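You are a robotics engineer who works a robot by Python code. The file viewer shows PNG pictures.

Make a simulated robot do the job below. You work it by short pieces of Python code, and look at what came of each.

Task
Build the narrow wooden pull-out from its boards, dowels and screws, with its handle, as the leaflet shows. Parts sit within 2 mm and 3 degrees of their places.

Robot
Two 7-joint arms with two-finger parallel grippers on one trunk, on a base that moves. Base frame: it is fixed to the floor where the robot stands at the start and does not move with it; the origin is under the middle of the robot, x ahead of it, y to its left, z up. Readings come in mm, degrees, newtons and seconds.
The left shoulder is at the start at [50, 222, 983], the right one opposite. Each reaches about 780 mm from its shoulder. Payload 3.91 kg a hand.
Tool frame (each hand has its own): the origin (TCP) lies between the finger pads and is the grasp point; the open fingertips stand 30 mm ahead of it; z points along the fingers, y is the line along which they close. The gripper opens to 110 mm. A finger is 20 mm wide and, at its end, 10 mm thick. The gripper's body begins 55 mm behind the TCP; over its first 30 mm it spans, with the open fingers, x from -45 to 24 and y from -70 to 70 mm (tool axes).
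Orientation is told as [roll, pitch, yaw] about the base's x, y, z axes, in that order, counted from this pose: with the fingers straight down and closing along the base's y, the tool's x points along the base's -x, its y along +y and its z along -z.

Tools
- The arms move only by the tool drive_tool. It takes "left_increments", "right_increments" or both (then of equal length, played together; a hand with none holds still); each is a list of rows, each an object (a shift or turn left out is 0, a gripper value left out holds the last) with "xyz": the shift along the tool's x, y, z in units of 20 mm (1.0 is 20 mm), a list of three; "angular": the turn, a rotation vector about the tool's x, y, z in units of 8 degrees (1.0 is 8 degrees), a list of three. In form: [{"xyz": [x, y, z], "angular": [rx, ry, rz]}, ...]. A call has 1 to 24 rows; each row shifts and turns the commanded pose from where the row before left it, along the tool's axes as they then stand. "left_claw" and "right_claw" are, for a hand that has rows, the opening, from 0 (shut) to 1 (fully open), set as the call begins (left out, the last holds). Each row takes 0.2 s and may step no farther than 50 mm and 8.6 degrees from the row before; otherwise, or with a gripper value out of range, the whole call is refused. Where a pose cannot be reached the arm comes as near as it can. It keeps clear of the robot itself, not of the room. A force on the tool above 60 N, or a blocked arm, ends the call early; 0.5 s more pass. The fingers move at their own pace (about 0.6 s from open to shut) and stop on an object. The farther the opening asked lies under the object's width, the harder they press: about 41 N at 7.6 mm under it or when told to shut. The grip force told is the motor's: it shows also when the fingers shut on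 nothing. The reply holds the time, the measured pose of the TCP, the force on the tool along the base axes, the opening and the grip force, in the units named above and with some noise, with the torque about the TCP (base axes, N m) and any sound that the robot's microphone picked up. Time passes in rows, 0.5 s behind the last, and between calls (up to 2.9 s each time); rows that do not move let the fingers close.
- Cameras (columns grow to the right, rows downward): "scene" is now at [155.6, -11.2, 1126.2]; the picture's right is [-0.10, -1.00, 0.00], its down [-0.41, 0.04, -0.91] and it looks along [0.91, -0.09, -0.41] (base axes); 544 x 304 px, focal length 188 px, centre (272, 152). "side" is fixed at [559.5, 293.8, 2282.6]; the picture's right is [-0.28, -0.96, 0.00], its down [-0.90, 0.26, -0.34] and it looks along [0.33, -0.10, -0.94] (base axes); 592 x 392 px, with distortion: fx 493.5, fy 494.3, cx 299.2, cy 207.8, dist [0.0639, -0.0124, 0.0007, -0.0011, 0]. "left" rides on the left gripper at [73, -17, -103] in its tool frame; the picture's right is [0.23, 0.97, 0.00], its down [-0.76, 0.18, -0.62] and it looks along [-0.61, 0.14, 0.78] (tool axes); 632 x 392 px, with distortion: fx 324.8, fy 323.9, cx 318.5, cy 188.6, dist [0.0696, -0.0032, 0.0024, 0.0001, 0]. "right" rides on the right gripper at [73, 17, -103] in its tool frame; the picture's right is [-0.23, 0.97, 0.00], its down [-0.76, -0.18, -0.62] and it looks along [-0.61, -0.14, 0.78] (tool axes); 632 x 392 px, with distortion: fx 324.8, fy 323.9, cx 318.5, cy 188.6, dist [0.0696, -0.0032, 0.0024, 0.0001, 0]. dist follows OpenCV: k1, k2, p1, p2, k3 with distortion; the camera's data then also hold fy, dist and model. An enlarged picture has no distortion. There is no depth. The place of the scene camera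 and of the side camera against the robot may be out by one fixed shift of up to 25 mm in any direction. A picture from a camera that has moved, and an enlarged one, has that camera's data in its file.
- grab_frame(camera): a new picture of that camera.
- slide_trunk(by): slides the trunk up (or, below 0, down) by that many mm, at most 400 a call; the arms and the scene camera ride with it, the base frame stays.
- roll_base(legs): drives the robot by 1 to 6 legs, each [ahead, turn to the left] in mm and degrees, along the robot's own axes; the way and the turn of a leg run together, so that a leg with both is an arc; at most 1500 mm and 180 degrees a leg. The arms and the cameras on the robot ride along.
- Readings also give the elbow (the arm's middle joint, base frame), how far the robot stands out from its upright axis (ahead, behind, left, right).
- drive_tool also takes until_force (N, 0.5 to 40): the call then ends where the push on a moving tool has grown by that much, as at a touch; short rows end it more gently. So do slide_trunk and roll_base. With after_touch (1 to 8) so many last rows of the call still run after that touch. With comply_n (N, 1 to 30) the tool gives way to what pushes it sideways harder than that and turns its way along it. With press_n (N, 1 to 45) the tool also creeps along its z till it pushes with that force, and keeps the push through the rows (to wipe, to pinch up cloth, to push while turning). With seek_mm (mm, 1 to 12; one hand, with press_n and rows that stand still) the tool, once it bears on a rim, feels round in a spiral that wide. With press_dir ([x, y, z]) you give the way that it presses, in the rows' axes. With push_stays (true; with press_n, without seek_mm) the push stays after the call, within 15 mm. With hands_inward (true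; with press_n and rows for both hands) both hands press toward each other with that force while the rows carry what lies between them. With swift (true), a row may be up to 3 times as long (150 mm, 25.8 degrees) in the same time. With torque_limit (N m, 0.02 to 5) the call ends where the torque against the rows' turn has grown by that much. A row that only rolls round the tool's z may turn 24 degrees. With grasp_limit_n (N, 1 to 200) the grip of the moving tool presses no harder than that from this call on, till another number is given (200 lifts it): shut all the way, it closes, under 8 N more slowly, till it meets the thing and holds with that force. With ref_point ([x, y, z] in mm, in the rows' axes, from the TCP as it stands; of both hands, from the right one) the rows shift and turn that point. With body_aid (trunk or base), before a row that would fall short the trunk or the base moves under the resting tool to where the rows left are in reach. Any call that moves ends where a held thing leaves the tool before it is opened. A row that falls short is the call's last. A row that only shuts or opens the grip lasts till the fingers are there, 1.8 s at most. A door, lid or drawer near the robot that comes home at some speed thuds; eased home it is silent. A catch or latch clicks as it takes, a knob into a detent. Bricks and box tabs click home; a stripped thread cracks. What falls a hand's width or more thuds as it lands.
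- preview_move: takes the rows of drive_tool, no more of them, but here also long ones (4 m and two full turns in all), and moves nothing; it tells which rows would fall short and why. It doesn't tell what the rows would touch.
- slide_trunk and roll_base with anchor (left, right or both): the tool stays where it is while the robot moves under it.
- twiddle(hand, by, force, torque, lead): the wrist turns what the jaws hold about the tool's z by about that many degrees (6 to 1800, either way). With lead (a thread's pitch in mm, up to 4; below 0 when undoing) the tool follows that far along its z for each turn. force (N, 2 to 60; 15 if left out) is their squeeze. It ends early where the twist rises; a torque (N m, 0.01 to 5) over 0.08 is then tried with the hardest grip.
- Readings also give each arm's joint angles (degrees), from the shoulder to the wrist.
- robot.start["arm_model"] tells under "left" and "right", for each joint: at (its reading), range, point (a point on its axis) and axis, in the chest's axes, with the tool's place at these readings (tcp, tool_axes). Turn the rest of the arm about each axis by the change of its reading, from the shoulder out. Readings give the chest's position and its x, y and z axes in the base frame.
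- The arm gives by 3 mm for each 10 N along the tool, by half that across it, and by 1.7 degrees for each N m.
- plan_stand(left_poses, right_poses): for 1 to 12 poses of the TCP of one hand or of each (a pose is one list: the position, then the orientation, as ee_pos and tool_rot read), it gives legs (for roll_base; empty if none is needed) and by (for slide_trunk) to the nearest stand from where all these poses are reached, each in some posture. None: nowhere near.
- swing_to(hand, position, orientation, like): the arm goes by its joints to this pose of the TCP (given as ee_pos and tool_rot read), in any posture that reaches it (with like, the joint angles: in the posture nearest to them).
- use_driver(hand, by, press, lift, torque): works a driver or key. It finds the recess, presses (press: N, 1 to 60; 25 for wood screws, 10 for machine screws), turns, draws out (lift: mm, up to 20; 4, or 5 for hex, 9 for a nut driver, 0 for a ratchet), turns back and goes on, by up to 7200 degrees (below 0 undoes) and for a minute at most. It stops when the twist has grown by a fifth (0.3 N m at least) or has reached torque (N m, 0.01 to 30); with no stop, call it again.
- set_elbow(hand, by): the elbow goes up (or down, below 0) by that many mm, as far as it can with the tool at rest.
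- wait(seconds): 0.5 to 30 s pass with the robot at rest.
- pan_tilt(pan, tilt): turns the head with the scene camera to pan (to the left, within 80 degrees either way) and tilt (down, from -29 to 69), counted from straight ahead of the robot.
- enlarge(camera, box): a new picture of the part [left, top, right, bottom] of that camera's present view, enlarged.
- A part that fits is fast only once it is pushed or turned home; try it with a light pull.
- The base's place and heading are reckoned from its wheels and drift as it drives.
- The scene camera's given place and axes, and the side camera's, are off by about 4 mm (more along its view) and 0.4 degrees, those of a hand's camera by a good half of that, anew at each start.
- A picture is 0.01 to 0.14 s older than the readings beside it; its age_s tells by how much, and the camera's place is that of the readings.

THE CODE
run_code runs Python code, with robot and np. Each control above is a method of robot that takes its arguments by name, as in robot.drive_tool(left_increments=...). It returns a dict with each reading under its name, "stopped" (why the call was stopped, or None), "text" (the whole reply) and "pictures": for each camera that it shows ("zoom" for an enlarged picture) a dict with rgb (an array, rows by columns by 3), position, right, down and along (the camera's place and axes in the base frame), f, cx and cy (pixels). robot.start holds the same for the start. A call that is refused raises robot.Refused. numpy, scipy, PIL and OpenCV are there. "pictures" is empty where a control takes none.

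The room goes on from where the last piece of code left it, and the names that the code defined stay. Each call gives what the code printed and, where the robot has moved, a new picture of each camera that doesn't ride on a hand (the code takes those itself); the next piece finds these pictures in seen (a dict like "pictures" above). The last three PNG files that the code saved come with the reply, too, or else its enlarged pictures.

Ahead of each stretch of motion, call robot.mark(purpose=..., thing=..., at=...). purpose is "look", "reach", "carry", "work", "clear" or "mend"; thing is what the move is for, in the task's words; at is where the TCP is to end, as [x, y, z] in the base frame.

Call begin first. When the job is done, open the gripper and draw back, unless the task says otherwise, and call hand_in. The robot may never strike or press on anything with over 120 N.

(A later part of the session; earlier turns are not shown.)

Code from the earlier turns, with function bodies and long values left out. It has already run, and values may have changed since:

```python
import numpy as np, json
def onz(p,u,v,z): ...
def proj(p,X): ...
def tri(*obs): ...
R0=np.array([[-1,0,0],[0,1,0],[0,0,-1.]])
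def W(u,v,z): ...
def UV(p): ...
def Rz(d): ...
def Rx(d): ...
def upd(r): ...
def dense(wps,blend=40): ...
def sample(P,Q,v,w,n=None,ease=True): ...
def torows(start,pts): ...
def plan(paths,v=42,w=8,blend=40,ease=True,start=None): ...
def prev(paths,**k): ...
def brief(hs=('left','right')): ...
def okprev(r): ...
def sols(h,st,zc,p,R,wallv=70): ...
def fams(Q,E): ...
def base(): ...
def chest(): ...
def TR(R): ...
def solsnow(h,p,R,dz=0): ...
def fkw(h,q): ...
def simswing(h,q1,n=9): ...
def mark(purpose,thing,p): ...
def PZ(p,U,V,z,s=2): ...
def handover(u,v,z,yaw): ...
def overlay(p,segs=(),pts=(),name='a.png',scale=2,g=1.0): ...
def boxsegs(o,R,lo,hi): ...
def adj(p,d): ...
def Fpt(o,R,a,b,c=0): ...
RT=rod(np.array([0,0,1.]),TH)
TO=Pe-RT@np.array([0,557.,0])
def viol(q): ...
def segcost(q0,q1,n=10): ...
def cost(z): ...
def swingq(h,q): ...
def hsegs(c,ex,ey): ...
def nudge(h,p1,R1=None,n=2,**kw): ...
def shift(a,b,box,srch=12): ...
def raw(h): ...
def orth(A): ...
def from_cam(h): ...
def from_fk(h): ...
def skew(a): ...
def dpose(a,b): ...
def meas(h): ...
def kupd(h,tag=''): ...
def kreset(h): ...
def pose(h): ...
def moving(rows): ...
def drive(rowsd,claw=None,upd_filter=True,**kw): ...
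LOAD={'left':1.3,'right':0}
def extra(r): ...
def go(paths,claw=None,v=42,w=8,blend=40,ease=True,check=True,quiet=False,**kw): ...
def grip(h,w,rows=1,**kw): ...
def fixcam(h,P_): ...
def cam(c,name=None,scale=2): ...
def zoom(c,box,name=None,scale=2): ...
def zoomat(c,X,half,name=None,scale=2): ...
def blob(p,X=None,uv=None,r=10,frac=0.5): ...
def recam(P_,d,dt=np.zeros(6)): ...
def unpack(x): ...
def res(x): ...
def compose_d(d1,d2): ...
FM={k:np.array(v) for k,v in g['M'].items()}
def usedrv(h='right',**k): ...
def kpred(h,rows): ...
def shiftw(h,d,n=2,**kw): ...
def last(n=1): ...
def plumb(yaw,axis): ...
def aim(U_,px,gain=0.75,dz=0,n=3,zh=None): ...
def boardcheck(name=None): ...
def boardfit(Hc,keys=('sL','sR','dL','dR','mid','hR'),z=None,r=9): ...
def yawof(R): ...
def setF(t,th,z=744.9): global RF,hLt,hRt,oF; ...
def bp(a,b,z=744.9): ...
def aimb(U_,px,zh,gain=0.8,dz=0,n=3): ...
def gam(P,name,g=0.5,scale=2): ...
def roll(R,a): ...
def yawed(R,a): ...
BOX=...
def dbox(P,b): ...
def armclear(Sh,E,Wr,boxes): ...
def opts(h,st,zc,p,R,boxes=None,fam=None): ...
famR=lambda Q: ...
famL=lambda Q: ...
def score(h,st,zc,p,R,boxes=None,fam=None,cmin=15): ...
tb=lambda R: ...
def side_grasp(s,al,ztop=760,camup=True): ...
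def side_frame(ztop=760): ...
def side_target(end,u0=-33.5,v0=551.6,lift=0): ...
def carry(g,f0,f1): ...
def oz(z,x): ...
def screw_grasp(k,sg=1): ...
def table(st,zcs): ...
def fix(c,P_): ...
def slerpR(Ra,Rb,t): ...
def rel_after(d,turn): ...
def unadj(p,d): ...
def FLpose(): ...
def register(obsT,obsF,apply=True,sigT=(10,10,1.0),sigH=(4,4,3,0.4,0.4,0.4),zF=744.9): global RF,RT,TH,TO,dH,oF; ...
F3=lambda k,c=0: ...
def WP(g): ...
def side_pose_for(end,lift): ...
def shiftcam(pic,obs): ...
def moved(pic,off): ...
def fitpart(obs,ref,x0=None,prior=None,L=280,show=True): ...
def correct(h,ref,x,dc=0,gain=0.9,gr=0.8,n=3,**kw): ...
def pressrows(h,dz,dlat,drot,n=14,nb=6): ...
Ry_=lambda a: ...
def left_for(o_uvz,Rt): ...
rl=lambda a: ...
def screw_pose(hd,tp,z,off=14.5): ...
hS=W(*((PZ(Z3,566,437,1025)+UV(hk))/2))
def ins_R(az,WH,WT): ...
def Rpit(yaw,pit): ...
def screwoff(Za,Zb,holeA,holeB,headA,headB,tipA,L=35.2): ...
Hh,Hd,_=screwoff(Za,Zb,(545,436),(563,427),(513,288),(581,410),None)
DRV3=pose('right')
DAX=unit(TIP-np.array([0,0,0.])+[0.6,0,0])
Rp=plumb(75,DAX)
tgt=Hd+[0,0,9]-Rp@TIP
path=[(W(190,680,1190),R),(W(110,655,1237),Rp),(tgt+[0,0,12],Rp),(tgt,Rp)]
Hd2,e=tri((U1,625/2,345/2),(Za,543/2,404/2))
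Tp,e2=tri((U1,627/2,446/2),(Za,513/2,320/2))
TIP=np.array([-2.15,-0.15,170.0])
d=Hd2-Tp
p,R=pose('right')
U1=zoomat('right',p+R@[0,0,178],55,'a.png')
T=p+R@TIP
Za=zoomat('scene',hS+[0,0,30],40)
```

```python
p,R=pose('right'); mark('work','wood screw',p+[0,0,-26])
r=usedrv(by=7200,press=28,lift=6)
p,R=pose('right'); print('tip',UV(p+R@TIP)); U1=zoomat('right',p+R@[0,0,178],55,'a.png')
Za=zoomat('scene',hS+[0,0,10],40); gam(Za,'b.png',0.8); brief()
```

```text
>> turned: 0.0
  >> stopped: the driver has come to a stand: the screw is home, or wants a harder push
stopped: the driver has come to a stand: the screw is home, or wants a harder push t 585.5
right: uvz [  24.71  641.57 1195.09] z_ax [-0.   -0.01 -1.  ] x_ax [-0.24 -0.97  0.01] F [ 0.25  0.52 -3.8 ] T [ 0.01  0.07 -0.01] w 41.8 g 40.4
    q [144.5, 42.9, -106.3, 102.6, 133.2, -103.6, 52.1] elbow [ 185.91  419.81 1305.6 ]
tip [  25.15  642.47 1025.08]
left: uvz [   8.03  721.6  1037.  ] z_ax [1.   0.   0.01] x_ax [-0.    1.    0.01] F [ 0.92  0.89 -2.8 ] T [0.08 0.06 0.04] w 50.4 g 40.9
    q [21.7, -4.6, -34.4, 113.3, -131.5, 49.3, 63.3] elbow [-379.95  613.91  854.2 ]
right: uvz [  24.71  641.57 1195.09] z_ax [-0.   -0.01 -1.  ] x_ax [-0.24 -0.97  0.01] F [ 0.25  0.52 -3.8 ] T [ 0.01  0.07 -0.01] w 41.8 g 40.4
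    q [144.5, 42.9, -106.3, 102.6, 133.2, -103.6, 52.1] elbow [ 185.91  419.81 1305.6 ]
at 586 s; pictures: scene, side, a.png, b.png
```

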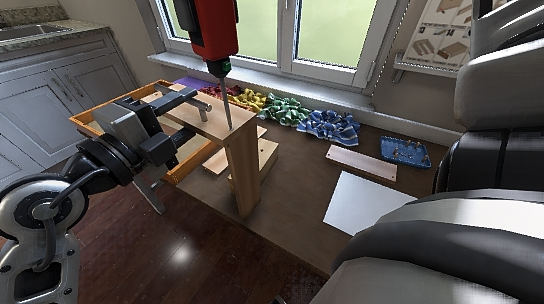

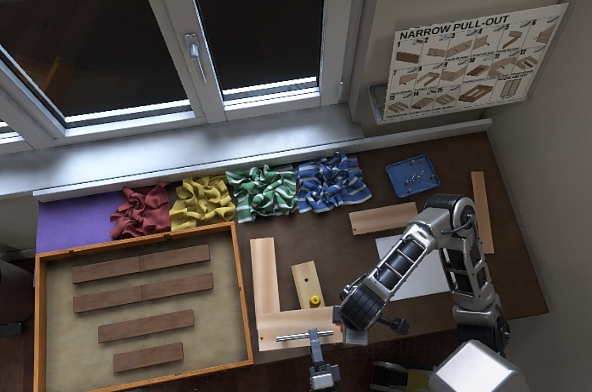

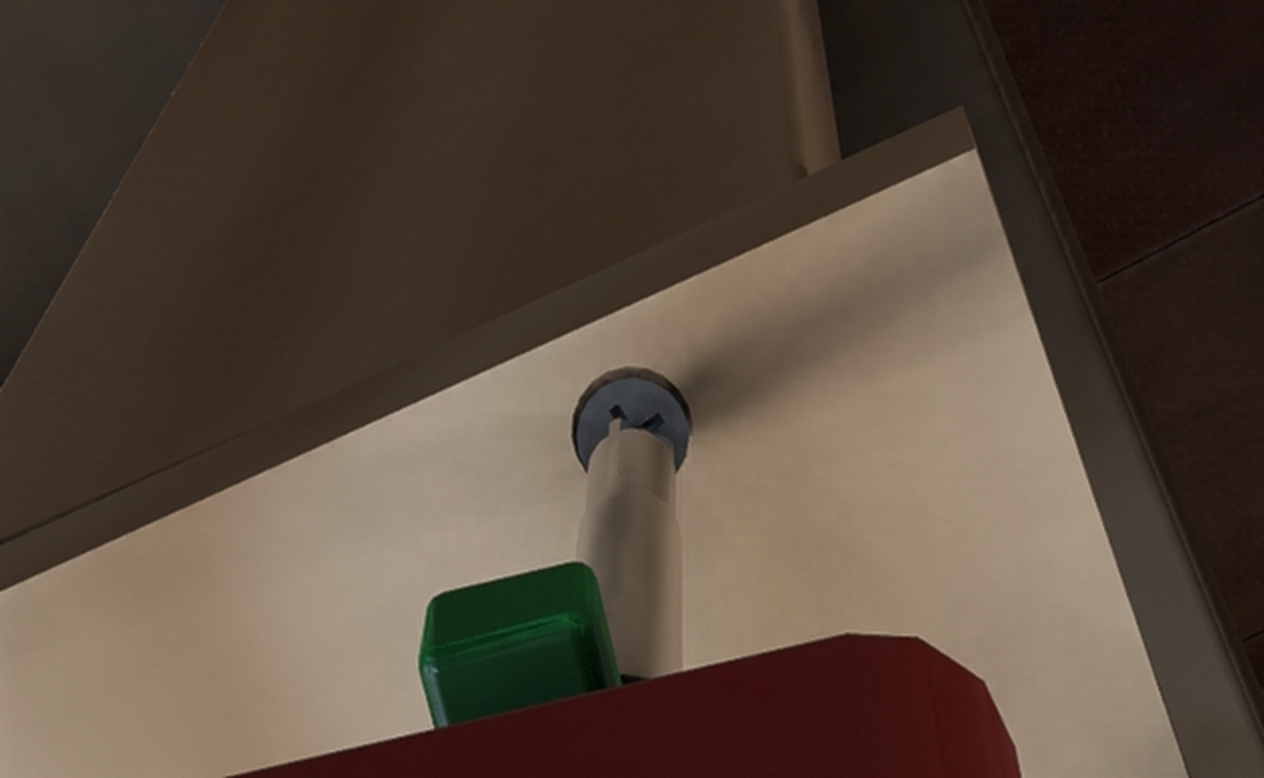

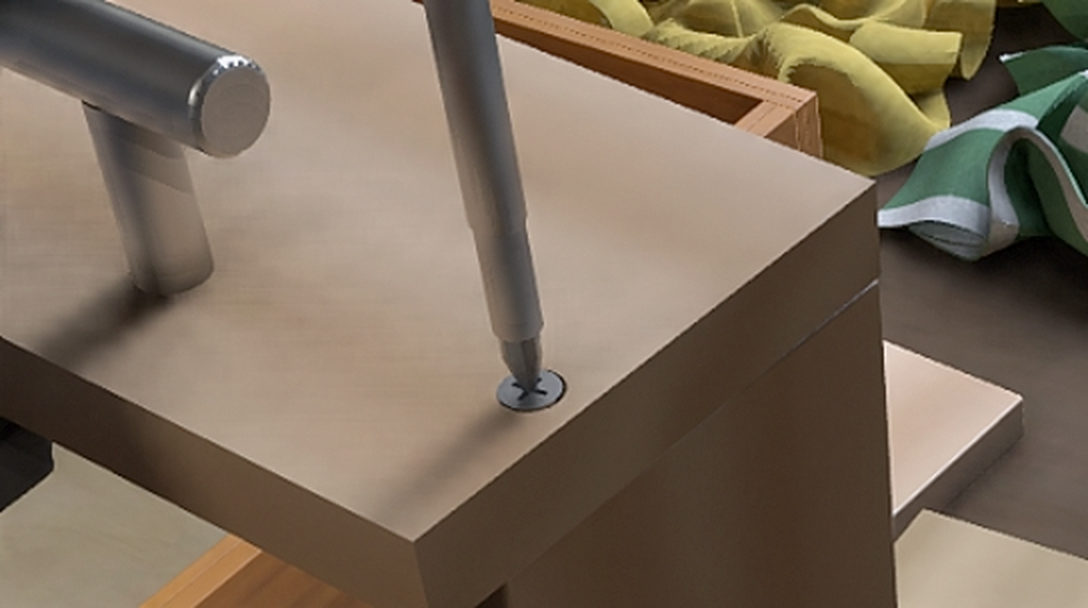

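```python
p,R=pose('right'); Rp=DRV3[1]; hole=W(204.3,703.6,800); tgt=hole+[0,0,12]-Rp@TIP
mark('carry','electric driver',DRV3[0])
path=[(p+[0,0,38],R),(W(120,655,1232),R),(W(195,690,1150),Rp),(tgt+[0,0,30],Rp),(tgt,Rp)]
go({'right':path},v=36,blend=25)
p,R=pose('right'); U1=zoomat('right',p+R@[0,0,185],55,'a.png'); T=p+R@TIP; print('tip',UV(T),'target px',proj(U1,[T[0],T[1],800])*2)
ZS=zoomat('side',W(45,745,1025),55); gam(ZS,'b.png',0.9); Za=zoomat('scene',W(45,640,1010),45); gam(Za,'c.png',0.7)
```

```text
right: uvz [204.38 701.12 981.77] z_ax [ 0. -0. -1.] x_ax [ 0.04 -1.    0.  ] F [-0.15 -0.62 -4.5 ] T [-0.01 -0.02 -0.01] w 41.8 g 40.9
    q [117.7, 57.6, -118.3, 94.1, 103.9, -84.8, 9.2] elbow [ 240.22  415.36 1194.7 ]
tip [205.05 703.02 811.77] target px [636.84 429.53]
at 590 s; pictures: scene, side, a.png, b.png, c.png
```

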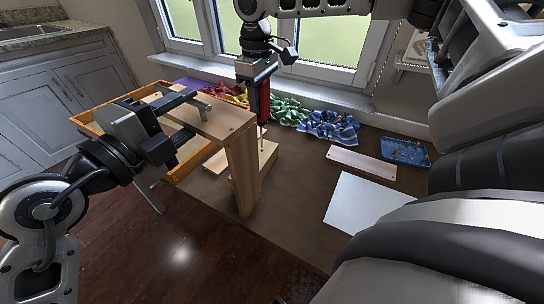

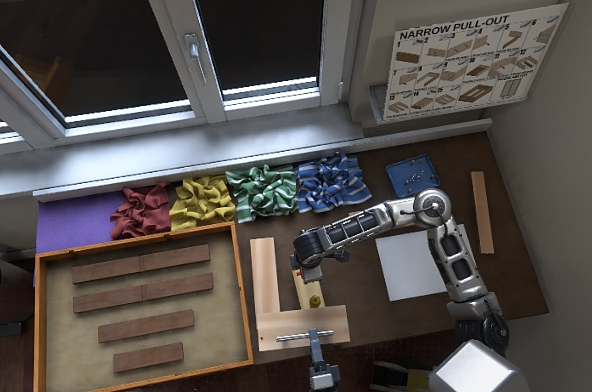

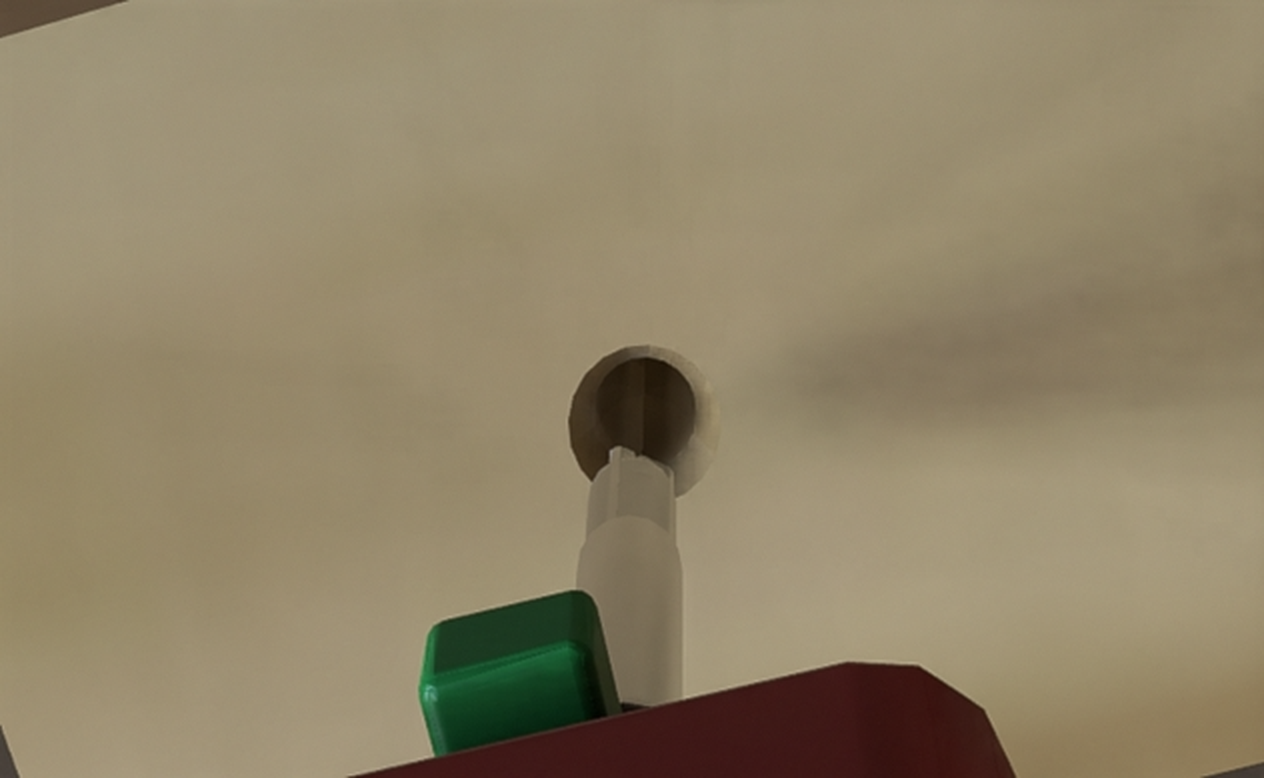

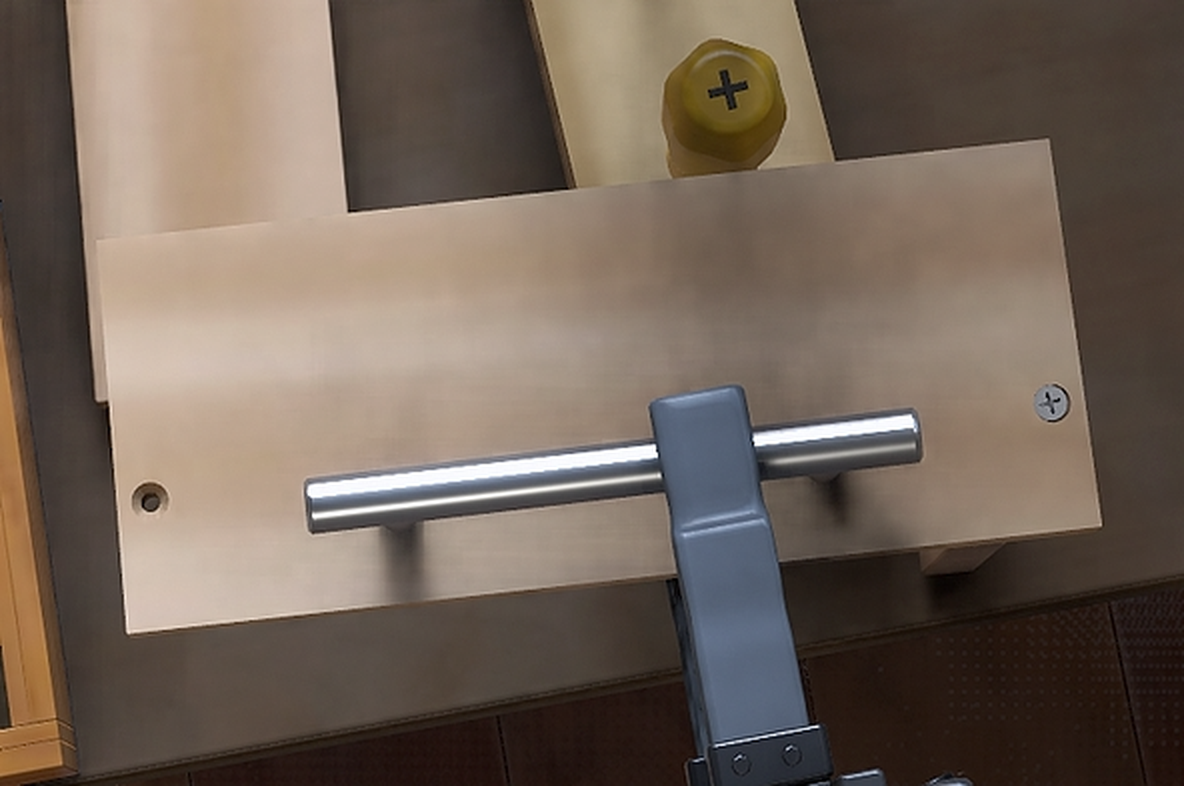

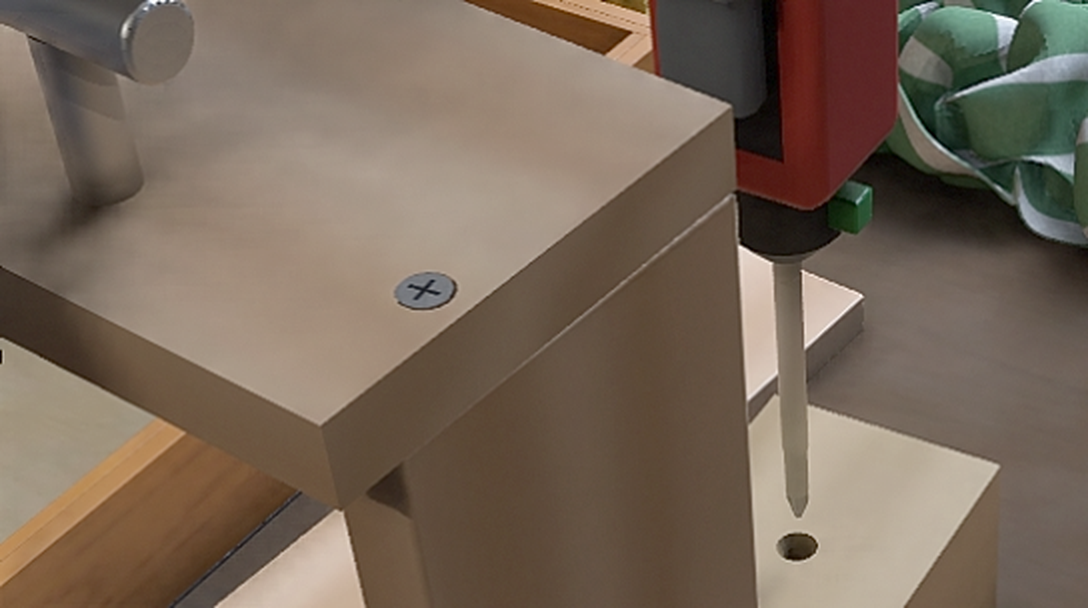

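```python
def put_driver(U1,px):
    p,R=pose('right'); Xh=onz(U1,px[0]/2,px[1]/2,800); d=Xh-(p+R@TIP); print(UV(Xh),RT.T@d); dz=d[2]-64.3-3; d[2]=0
    pts=[(p+d*0.85*min(1,k/2)+[0,0,dz*k/17],R) for k in range(1,18)]
    r=drive({'right':torows((p,R),pts)},until_force=5); brief(['right']); return r
put_driver(U1,(645,422))
# piece pose from the ceiling camera, with the offset seen earlier at the hole
offZ=np.array([29.59,641.05])-np.array([27.86,642.73])
A=np.array([[27.9,102.5],[27.9,-102.5],[0,110],[0,-110],[86.9,110],[86.9,-110]])
B=np.array([PZ(ZS,*px,1025)[:2] for px in ((1050,402),(149,498),(1101,526),(127,634),(1049,139),(97,240))])
A2=A*[1,-1]; a=A2-A2.mean(0); b=B-B.mean(0); th2=np.arctan2((a[:,0]*b[:,1]-a[:,1]*b[:,0]).sum(),(a*b).sum()); M=Rz(np.degrees(th2))[:2,:2]; t2=B.mean(0)-M@A2.mean(0)
print(t2,np.degrees(th2),(A2@M.T+t2-B).round(1))
pl,Rl=pose('left'); print('old',UV(FLpose()[0]),np.degrees(np.arctan2(*(RT.T@FLpose()[1])[[1,0],0])))
```

```text
[204.38 702.63 800.  ] [ -0.67  -0.39 -11.77]
STOPPED stopped in row 17 (right hand): the force on the tool changed by as much as was asked; the
right: uvz [204.71 701.02 906.44] z_ax [-0.01 -0.   -1.  ] x_ax [ 0.04 -1.   -0.  ] F [-1.19  1.   -2.6 ] T [ 0.14  0.03 -0.03] w 41.8 g 41.6
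    q [109.0, 57.5, -120.9, 94.3, 99.6, -74.7, 9.8] elbow [ 245.53  421.05 1168.1 ]
[  4.31 746.73] -3.7898611106712012 [[-0.3 -0.4]
 [-0.5  0.1]
 [ 0.  -0.2]
 [ 0.4  0.3]
 [ 0.2 -0.1]
 [ 0.2  0.3]]
old [   1.62  743.66 1011.16] 0.08035975992757739
at 596 s; pictures: scene, side
```

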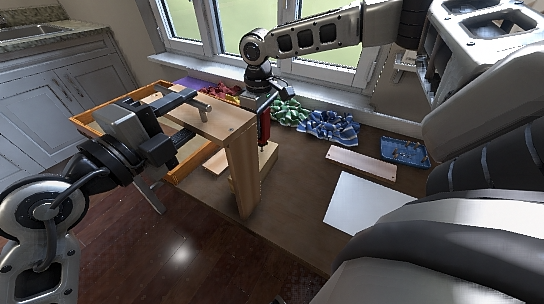

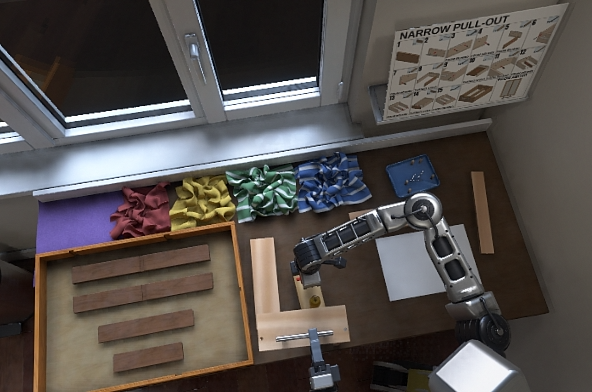

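```python
pl,Rl=pose('left'); o_=W(t2[0]+offZ[0],t2[1]+offZ[1],FLpose()[0][2]); R_=TR(Rz(np.degrees(th2)-0.08))@RT.T@FLpose()[1]
FLo=Rl.T@(o_-pl); FLR=Rl.T@R_; print(FLo); ft=PZ(ZS,696,390,1070); print('fingertip b,a',(Rz(np.degrees(th2))[:2,:2].T@(ft[:2]-t2))*[1,-1], 'model',FLR.T@(np.array([0,0,30])-FLo))
def boxpts(lo,hi,step=12):
    g=[np.linspace(l,h,max(2,int((h-l)/step)+1)) for l,h in zip(lo,hi)]; P=np.stack(np.meshgrid(*g,indexing='ij'),-1).reshape(-1,3)
    on=sum(((P[:,i]==lo[i])|(P[:,i]==hi[i])).astype(int) for i in range(3)); return P[on>=1]
PARTS={'front':boxpts([0,-110,-15],[86.9,110,0]),'bar':boxpts([15,-68,-51.5],[27,68,-15]),'sideL':boxpts([12,95,0],[86.9,110,280])}   # (b,a,c)
HAND=np.r_[boxpts([-24,-60,-85],[24,60,-55]),boxpts([-45,-20,-95],[-24,20,-55]),boxpts([50,-40,-128],[98,40,-80]),boxpts([-40,-40,-200],[40,40,-85],20)]
def fingers(w): return np.r_[boxpts([-10,w/2,-55],[10,w/2+16,10]),boxpts([-10,-w/2-16,-55],[10,-w/2,10]),boxpts([-10,w/2,10],[10,w/2+10,30]),boxpts([-10,-w/2-10,10],[10,-w/2,30])]
def held_left(): return np.concatenate([P for P in PARTS.values()])@FLR.T+FLo
def sweep(h,path,pts,boxes=None,blend=20,skip=(),start=None):
    L=[start or pose(h)]+list(path); P,Rs=dense(L,blend)[:2]; out={}
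    poses=sample(*dense(L,blend),6,1.5,ease=False)[0]
    for i,(p_,R_) in enumerate(poses):
        X=(pts@R_.T+p_-TO)@RT
        for k,b in (boxes or BOX).items():
            if k in skip: continue
            d=dbox(X,b).min()
            if d<out.get(k,(999,))[0]: out[k]=(round(d,1),round(i/len(poses),2))
    print({k:v for k,v in out.items() if v[0]<60}); return out
BOX['side2']=([90,779,730],[373,874,745]); BOX['big']=([0,893,730],[470,1600,784]); BOX['back']=([333,305,730],[410,527,745])
P1o=np.array([-36,700,744.9]); pP1=left_for(P1o,np.eye(3)); print(UV(pP1[0]))
rl=lambda a:TR(Rx(-a))@FLR.T
pathL=[(pl+RT@np.array([-20,0,10]),Rl),(W(-50,722,1062),rl(178)),(W(-50,715,1066),rl(115)),(W(-48,712,950),rl(60)),(W(-44,720,790),rl(12)),(pP1[0]+RT@np.array([-8,0,14]),pP1[1]),(pP1[0]+[0,0,4],pP1[1])]
sweep('left',pathL,held_left())
print(prev({'left':pathL},blend=20,v=30,w=7)['text'][:300])
p,R=pose('right'); Rdw=TR(Rz(45)@R0); dpos=W(478.5,319,763)
pathR=[(p+[0,0,100],R),(W(330,500,960),TR(Rz(70)@R0)),(W(460,340,860),Rdw),(dpos+[0,0,50],Rdw)]
print(prev({'right':pathR+[(dpos+[0,0,17],Rdw)]},blend=30)['text'][:300])
```

```text
[ 23.17 -26.1   -2.07]
fingertip b,a [34.53 20.83] model [ 33.6   20.89 -26.09]
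[-32.33 723.   718.83]
{'table': (np.float64(2.7), 0.0), 'block': (np.float64(8.7), 0.03), 'yellow': (np.float64(39.7), 0.0), 'big': (np.float64(13.4), 0.3), 'side2': (np.float64(39.1), 0.99)}
every row is in reach
every row is in reach
at 598 s; pictures: scene, side
```

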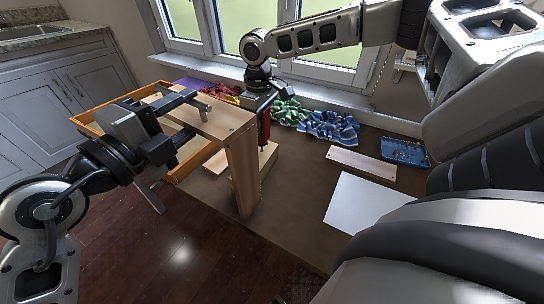

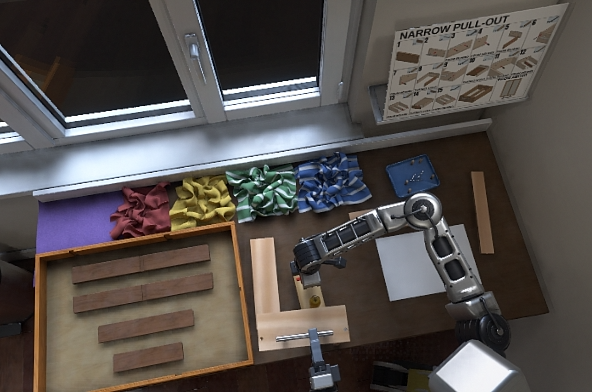

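```python
pathL=[(pl+RT@np.array([-20,-4,12]),Rl),(W(-52,714,1075),rl(178)),(W(-52,700,1092),rl(128)),(W(-48,706,960),rl(62)),(W(-44,720,790),rl(12)),(pP1[0]+RT@np.array([-8,0,14]),pP1[1]),(pP1[0]+[0,0,4],pP1[1])]
sweep('left',pathL,held_left())
r=prev({'left':pathL,'right':pathR},blend=20,v=30,w=7); print(r['text'][:300]); assert okprev(r)
mark('clear','electric driver',pathR[0][0]); grip('right',64,rows=2); LOAD['right']=0; DRV3=pose('right'); LOAD['left']=5.3
go({'right':pathR[:1],'left':pathL[:1]},v=25,quiet=True)
mark('carry','front with its side',pP1[0])
go({'left':pathL[1:],'right':pathR[1:]},claw={'right':22},blend=20,v=30,w=7)
U1=zoomat('right',dpos,110,'a.png'); print(proj(U1,dpos)*2); Hc=zoomat('scene',W(*P1o)+RT@np.array([40,0,0]),75,'b.png')
```

```text
{'table': (np.float64(3.1), 0.0), 'block': (np.float64(11.8), 0.0), 'yellow': (np.float64(40.4), 0.0), 'big': (np.float64(43.4), 0.3), 'side2': (np.float64(39.1), 0.99)}
every row is in reach
right width 63.8 grip 0.0 F [-0.21  1.19 -1.1 ] T [ 0.   -0.01  0.03]
left: uvz [-29.23 723.9  721.91] z_ax [ 1.   -0.07  0.  ] x_ax [-0.07 -1.    0.01] F [-0.19 -0.12 -6.  ] T [-0.12  0.2   0.  ] w 50.4 g 41.2
    q [41.5, 15.2, -99.4, 64.1, -141.0, -36.6, -80.5] elbow [-442.96  710.56  902.4 ]
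right: uvz [481.02 321.71 814.46] z_ax [ 0.01 -0.   -1.  ] x_ax [-0.71 -0.71 -0.  ] F [ 0.97 -1.82  1.2 ] T [ 0.   -0.03  0.  ] w 21.8 g 0.0
    q [130.6, 103.9, -140.0, 56.3, 87.9, -76.2, -19.2] elbow [ 222.3   218.26 1071.7 ]
[631.45 385.5 ]
at 611 s; pictures: scene, side, a.png, b.png
```

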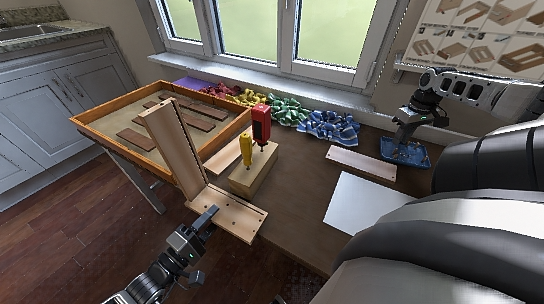

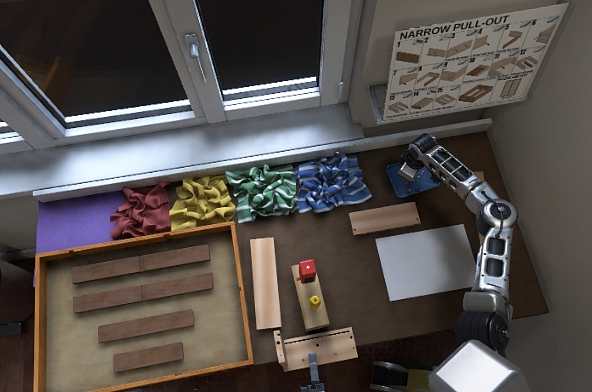

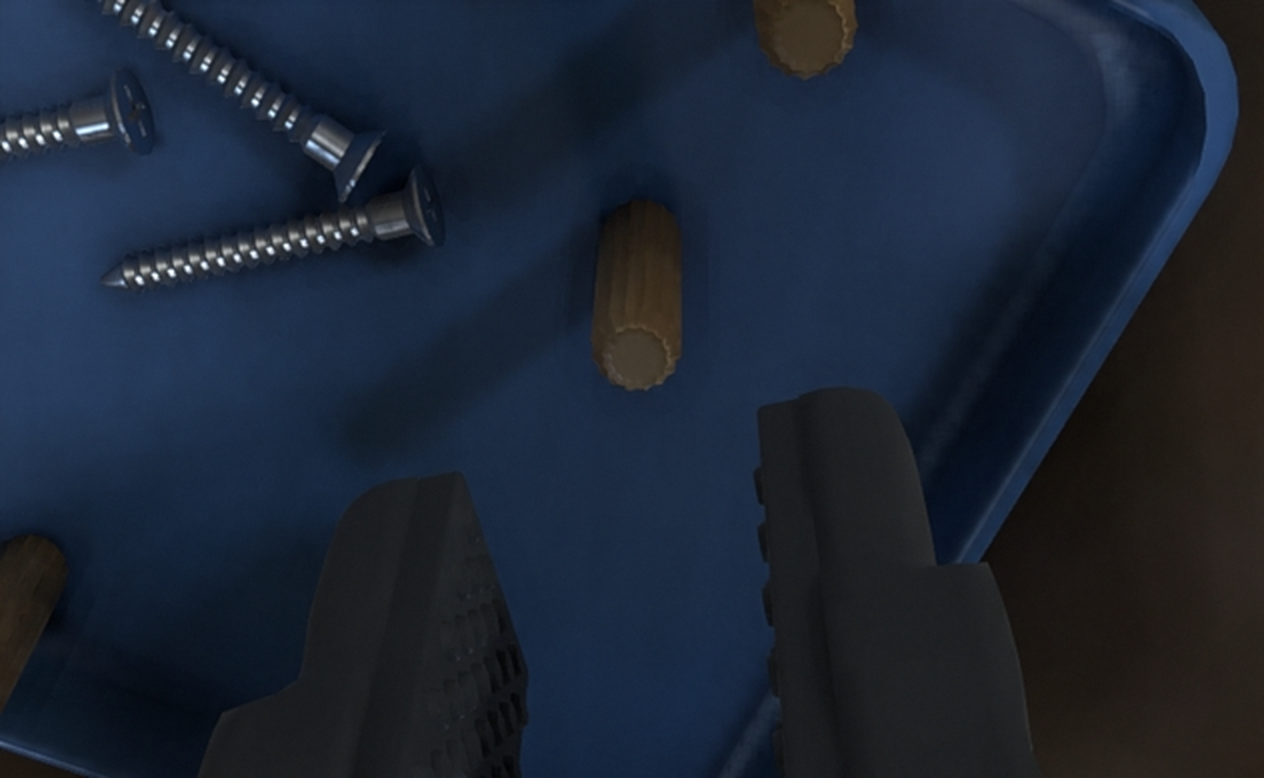

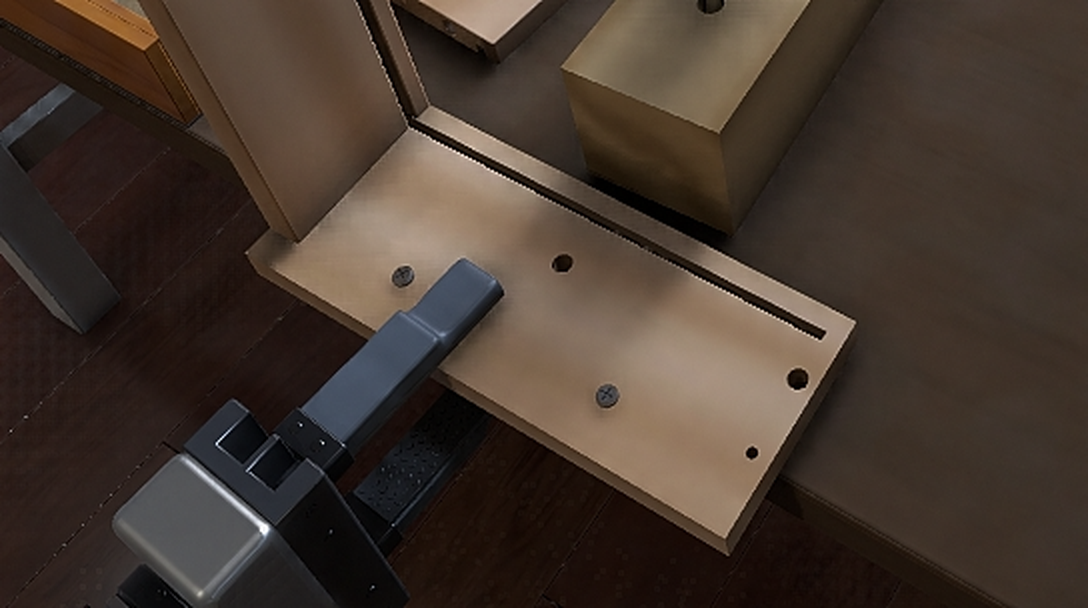

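```python
r=shiftw('left',[0,0,-7],6,until_force=6); brief(['left']); LOAD['left']=0
Xd=onz(U1,636/2,357/2,763); print(UV(Xd),'base',PZ(U1,642,234,735))
SCR={'s2':(PZ(U1,426,207,737),PZ(U1,101,281,734.3)),'s4h':PZ(U1,362,163,737),'s3h':PZ(U1,131,110,737)}; print(SCR)
mark('reach','dowel',Xd+[0,0,17])
go({'right':[(Xd+[0,0,17.5],Rdw)]},v=9)
p,R=pose('right'); U1=zoomat('right',p+R@[0,0,24],70,'a.png'); print(proj(U1,Xd)*2)
Hc=zoomat('scene',W(*P1o)+RT@np.array([40,0,0]),75,'b.png')
```

```text
left: uvz [-29.23 723.9  714.91] z_ax [ 1.   -0.07  0.  ] x_ax [-0.07 -1.    0.01] F [-0.2   2.19  4.9 ] T [ 0.08 -0.08 -0.01] w 50.4 g 40.8
    q [41.0, 14.6, -99.5, 62.3, -141.4, -38.4, -80.6] elbow [-442.71  708.87  897.8 ]
[476.04 317.96 763.  ] base [475.7  317.79 735.  ]
{'s2': (array([483.91, 298.43, 737.  ]), array([509.  , 274.45, 734.3 ])), 's4h': array([483.42, 291.34, 737.  ]), 's3h': array([490.53, 270.88, 737.  ])}
right: uvz [476.48 317.71 779.71] z_ax [-0.  0. -1.] x_ax [-0.7  -0.71  0.  ] F [-0.6   1.05  0.7 ] T [-0.    0.03  0.  ] w 21.8 g 0.1
    q [112.1, 96.4, -145.2, 53.5, 109.5, -62.4, -22.6] elbow [ 229.58  233.37 1095.  ]
[636.63 461.91]
at 616 s; pictures: scene, side, a.png, b.png
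```

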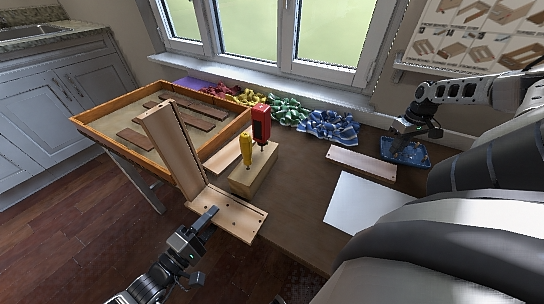

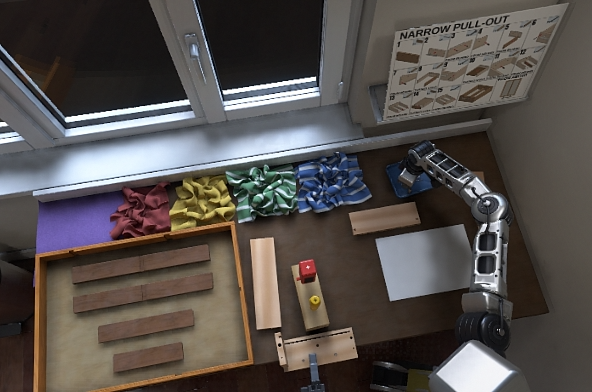

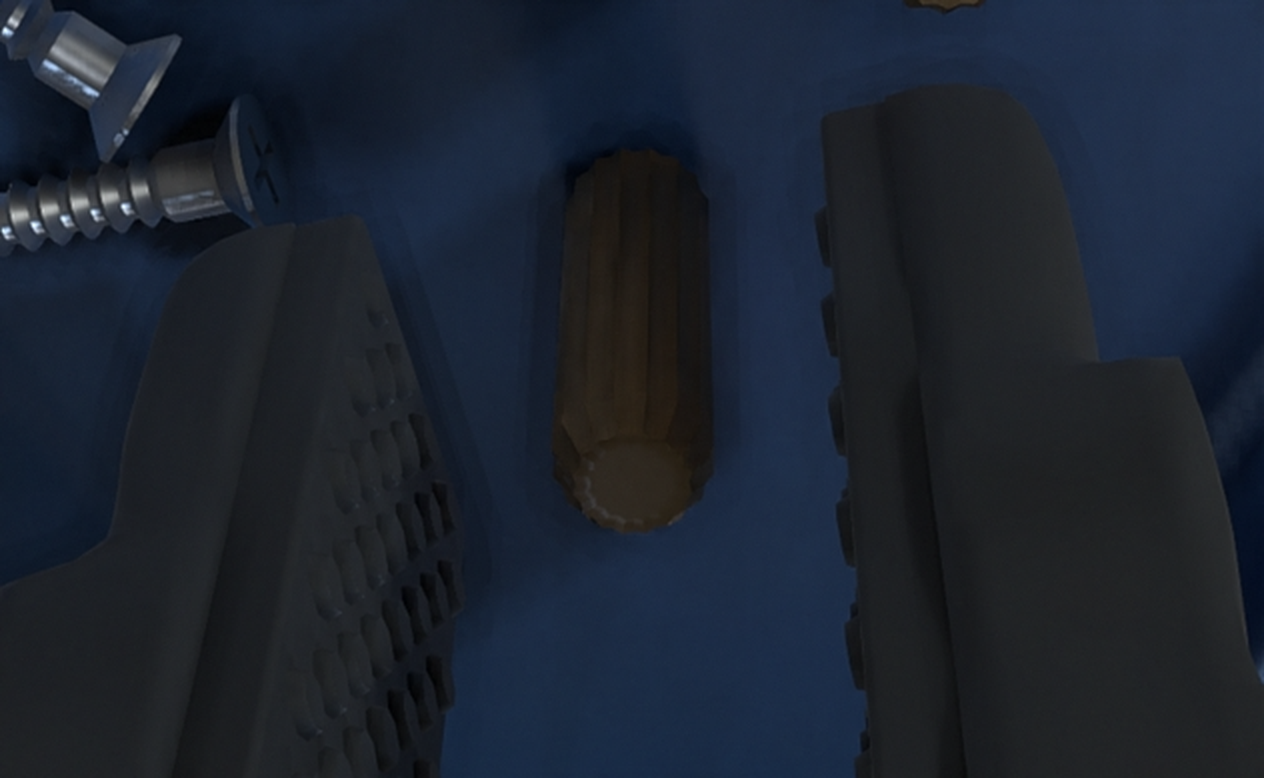

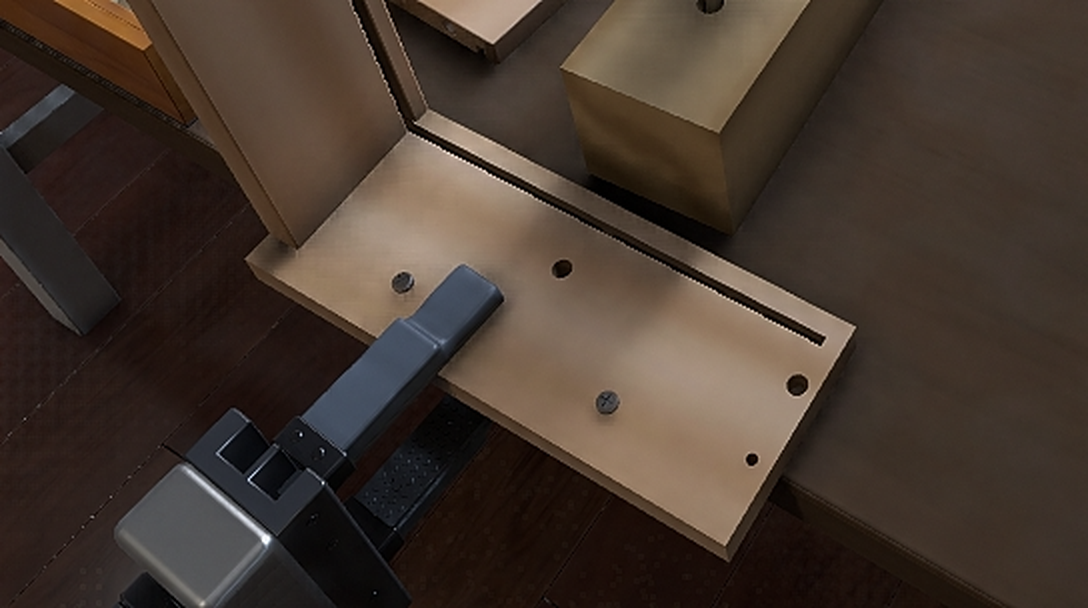

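```python
pl,Rl=pose('left')
drive({'right':[{}]*2,'left':[{'xyz':[float(x) for x in Rl.T@np.array([0,0,1.0])/20]}]*2},{'right':0}); kreset('left'); brief()
p,R=pose('right'); Xd=onz(U1,634/2,485/2,763); DB=R.T@(np.r_[Xd[:2],733]-p); DB[1]=0; DA=R.T@np.array([0,0,-1.]); print(DB)
Hc=zoomat('scene',W(*P1o)+RT@np.array([40,0,0]),75); oF,RF=FLpose(); oF[2]=744.9; RF=Rz(np.degrees(np.arctan2(RF[1,0],RF[0,0])))
t,th,e=boardfit(Hc,keys=('sR','dR','mid')); print(t,th,e,UV(FLpose()[0])); oF=W(t[0],t[1],744.9); RF=TR(Rz(th)); hD=Fpt(oF,RF,*FM['dR'])
Rg=TR(Rz(110)@R0); tgt=hD+[0,0,6]-Rg@DB
path=[(p+[0,0,70],R),(W(330,450,930),TR(Rz(60)@R0)),(W(110,560,900),TR(Rz(95)@R0)),(tgt+[0,0,35],Rg),(tgt,Rg)]
print(prev({'right':path+[(tgt-[0,0,25],Rg)]},blend=35)['text'][:300]); sweep('right',path,np.r_[HAND,fingers(8),[DB]])
```

```text
left: uvz [-29.66 724.83 719.85] z_ax [ 1.   -0.07  0.01] x_ax [-0.07 -1.   -0.  ] F [0.84 2.99 1.6 ] T [0.19 0.02 0.08] w 50.4 g 40.9
    q [41.1, 15.0, -99.3, 63.3, -141.2, -37.6, -80.9] elbow [-442.13  709.13  898.9 ]
right: uvz [476.48 317.71 779.71] z_ax [-0.  0. -1.] x_ax [-0.7  -0.71  0.  ] F [ 0.73 -0.34  0.5 ] T [-0.04  0.01 -0.01] w 6.1 g 40.4
    q [112.1, 96.6, -145.0, 53.6, 109.2, -62.6, -22.5] elbow [ 232.65  233.85 1101.5 ]
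[-1.13  0.   46.71]
[-35.48 702.45] 0.46425445843670354 [0.08 0.07 0.01] [-33.52 701.86 745.91]
every row is in reach
{'table': (np.float64(9.0), 0.0), 'shelf': (np.float64(46.1), 0.0), 'block': (np.float64(50.0), 0.97), 'yellow': (np.float64(48.1), 0.93), 'back': (np.float64(50.5), 0.0)}
at 619 s; pictures: scene, side, 1000_zoom.png
```

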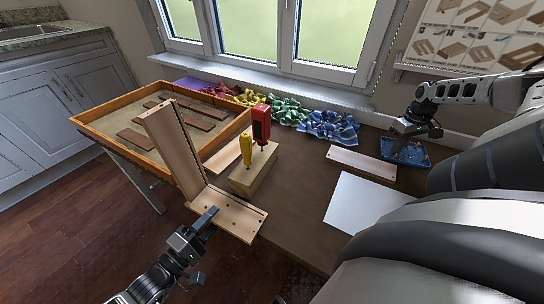

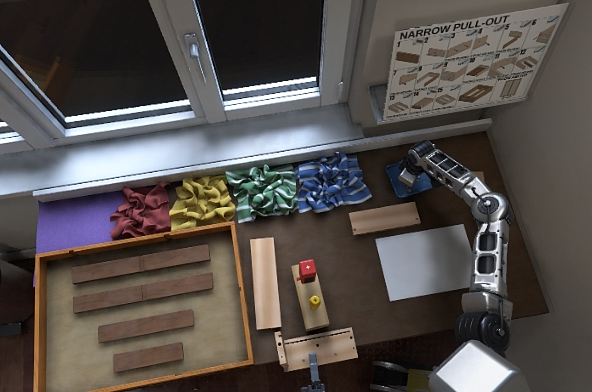

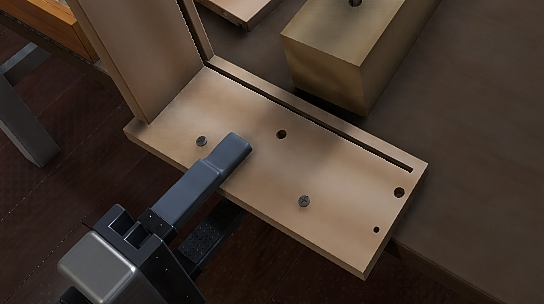

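```python
mark('carry','dowel',tgt-[0,0,16])
go({'right':path},v=36,blend=35)
p,R=pose('right'); B=p+R@DB; U1=zoomat('right',B,70,'a.png'); print('bottom',UV(B),proj(U1,B)*2,'target',proj(U1,[B[0],B[1],744.9])*2,'hole',proj(U1,hD)*2)
Hc=zoomat('scene',hD+[0,0,8],18); gam(Hc,'b.png',0.7)
```

```text
right: uvz [ 21.5  600.42 797.71] z_ax [ 0. -0. -1.] x_ax [ 0.34 -0.94  0.  ] F [ 0.05 -0.6  -0.6 ] T [-0.03 -0.   -0.02] w 6.1 g 41.2
    q [87.4, 53.0, -118.7, 129.0, 68.3, -67.7, 40.1] elbow [ 237.99  451.4  1101.7 ]
bottom [ 21.14 601.45 751.  ] [631.82 387.24] target [633.31 338.62] hole [597.83 318.61]
at 624 s; pictures: scene, side, a.png, b.png
```

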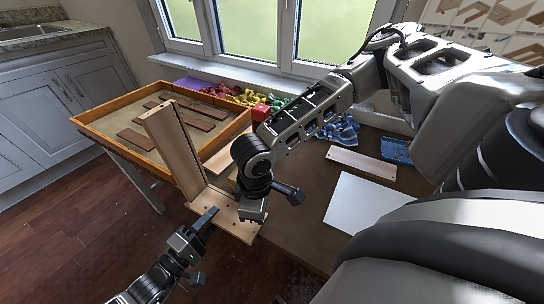

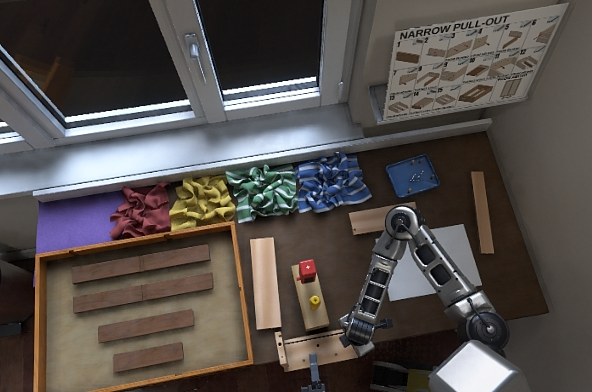

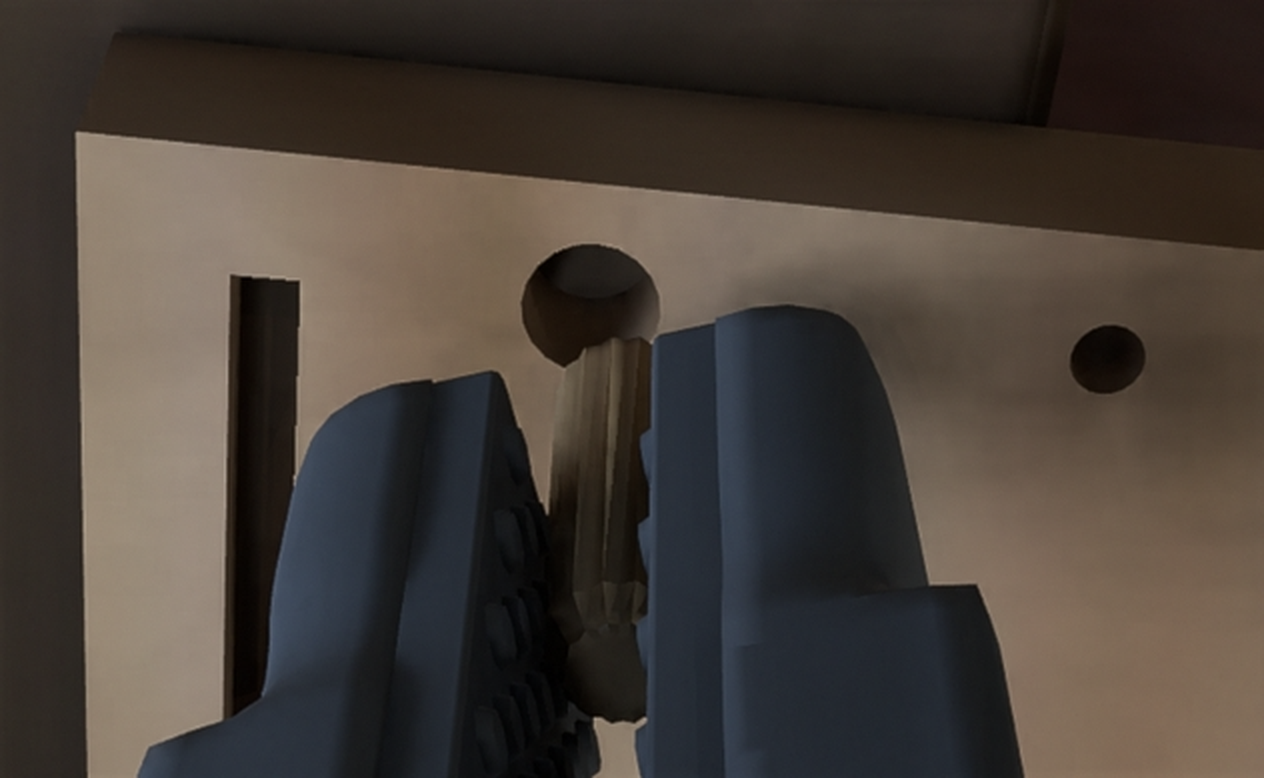

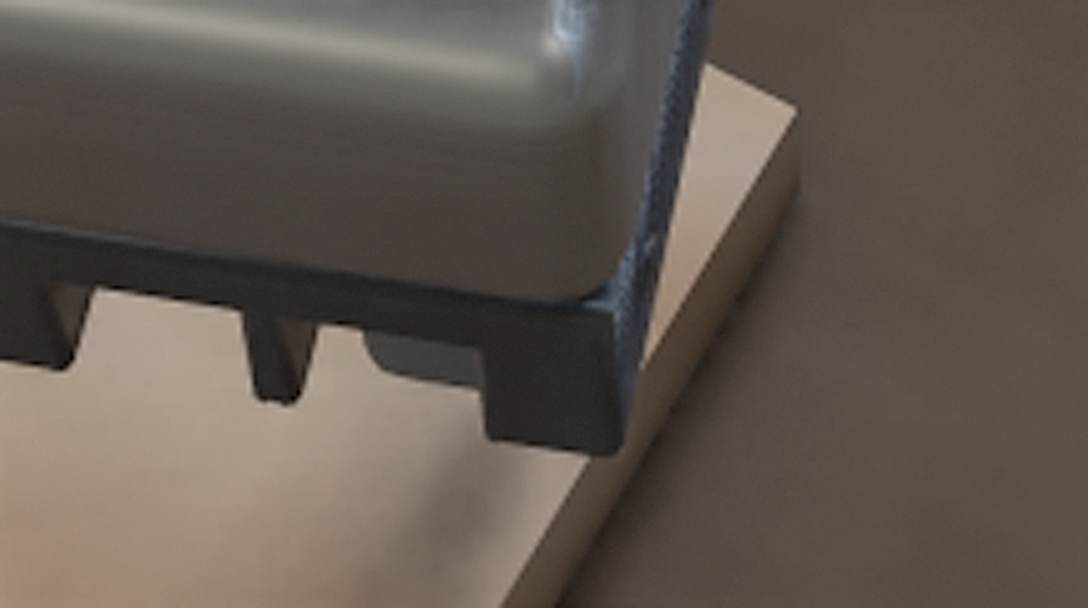

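```python
import inspect
print(brief())
```

```text
left: uvz [-29.66 724.83 719.85] z_ax [ 1.   -0.07  0.01] x_ax [-0.07 -1.   -0.  ] F [0.79 2.38 3.  ] T [ 0.1  -0.03  0.06] w 50.4 g 41.1
    q [40.8, 14.9, -98.9, 63.2, -141.8, -37.4, -80.7] elbow [-445.15  709.25  900.3 ]
right: uvz [ 21.5  600.42 797.71] z_ax [ 0. -0. -1.] x_ax [ 0.34 -0.94  0.  ] F [ 0.05 -0.6  -0.6 ] T [-0.03 -0.   -0.02] w 6.1 g 41.2
    q [87.4, 53.0, -118.7, 129.0, 68.3, -67.7, 40.1] elbow [ 237.99  451.4  1101.7 ]
None
at 624 s; pictures: none, as the robot has not moved
```

```python
print(BOX); print({k:np.shape(v) for k,v in PARTS.items()}); print(FM)
```

```text
{'table': ([0, -15, 700], [640, 1800, 730]), 'wall': ([-2000, -100, 0], [700, -15, 2500]), 'shelf': ([580, -15, 975], [700, 440, 1500]), 'backwall': ([620, -15, 700], [700, 1800, 2500]), 'block': ([64, 659, 730], [260, 741, 800]), 'yellow': ([np.float64(105.58286329130436), np.float64(678.873821461422), 800], [np.float64(139.58286329130436), np.float64(712.873821461422), 925]), 'red': ([183, 679, 800], [229, 742, 955]), 'big': ([0, 893, 730], [470, 1600, 784]), 'door': ([-450, -15, 1000], [-320, 45, 1080]), 'side2': ([90, 779, 730], [373, 874, 745]), 'back': ([333, 305, 730], [410, 527, 745])}
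{'front': (304, 3), 'bar': (96, 3), 'sideL': (336, 3)}
{'TL': array([110.,   0.]), 'TR': array([-110.,    0.]), 'BL': array([110.  ,  86.91]), 'BR': array([-110.  ,   86.91]), 'sL': array([102.46,  27.91]), 'sR': array([-102.46,   27.91]), 'dL': array([102.46,  57.94]), 'dR': array([-102.46,   57.94]), 'hL': array([48.  , 20.92]), 'hR': array([-48.  ,  20.92]), 'mid': array([ 0.  , 54.35])}
at 624 s; pictures: none, as the robot has not moved
```

```python
p,R=pose('right')
U1=zoomat('right',p+R@DB,40,'u1.png')
print(proj(U1,p+R@DB)*2)
b=blob(U1,uv=(591/2,307/2),r=60); print(b*2)
```

```text
[632.31 387.9 ]
[583.2  288.81]
at 626 s; pictures: u1.png
```

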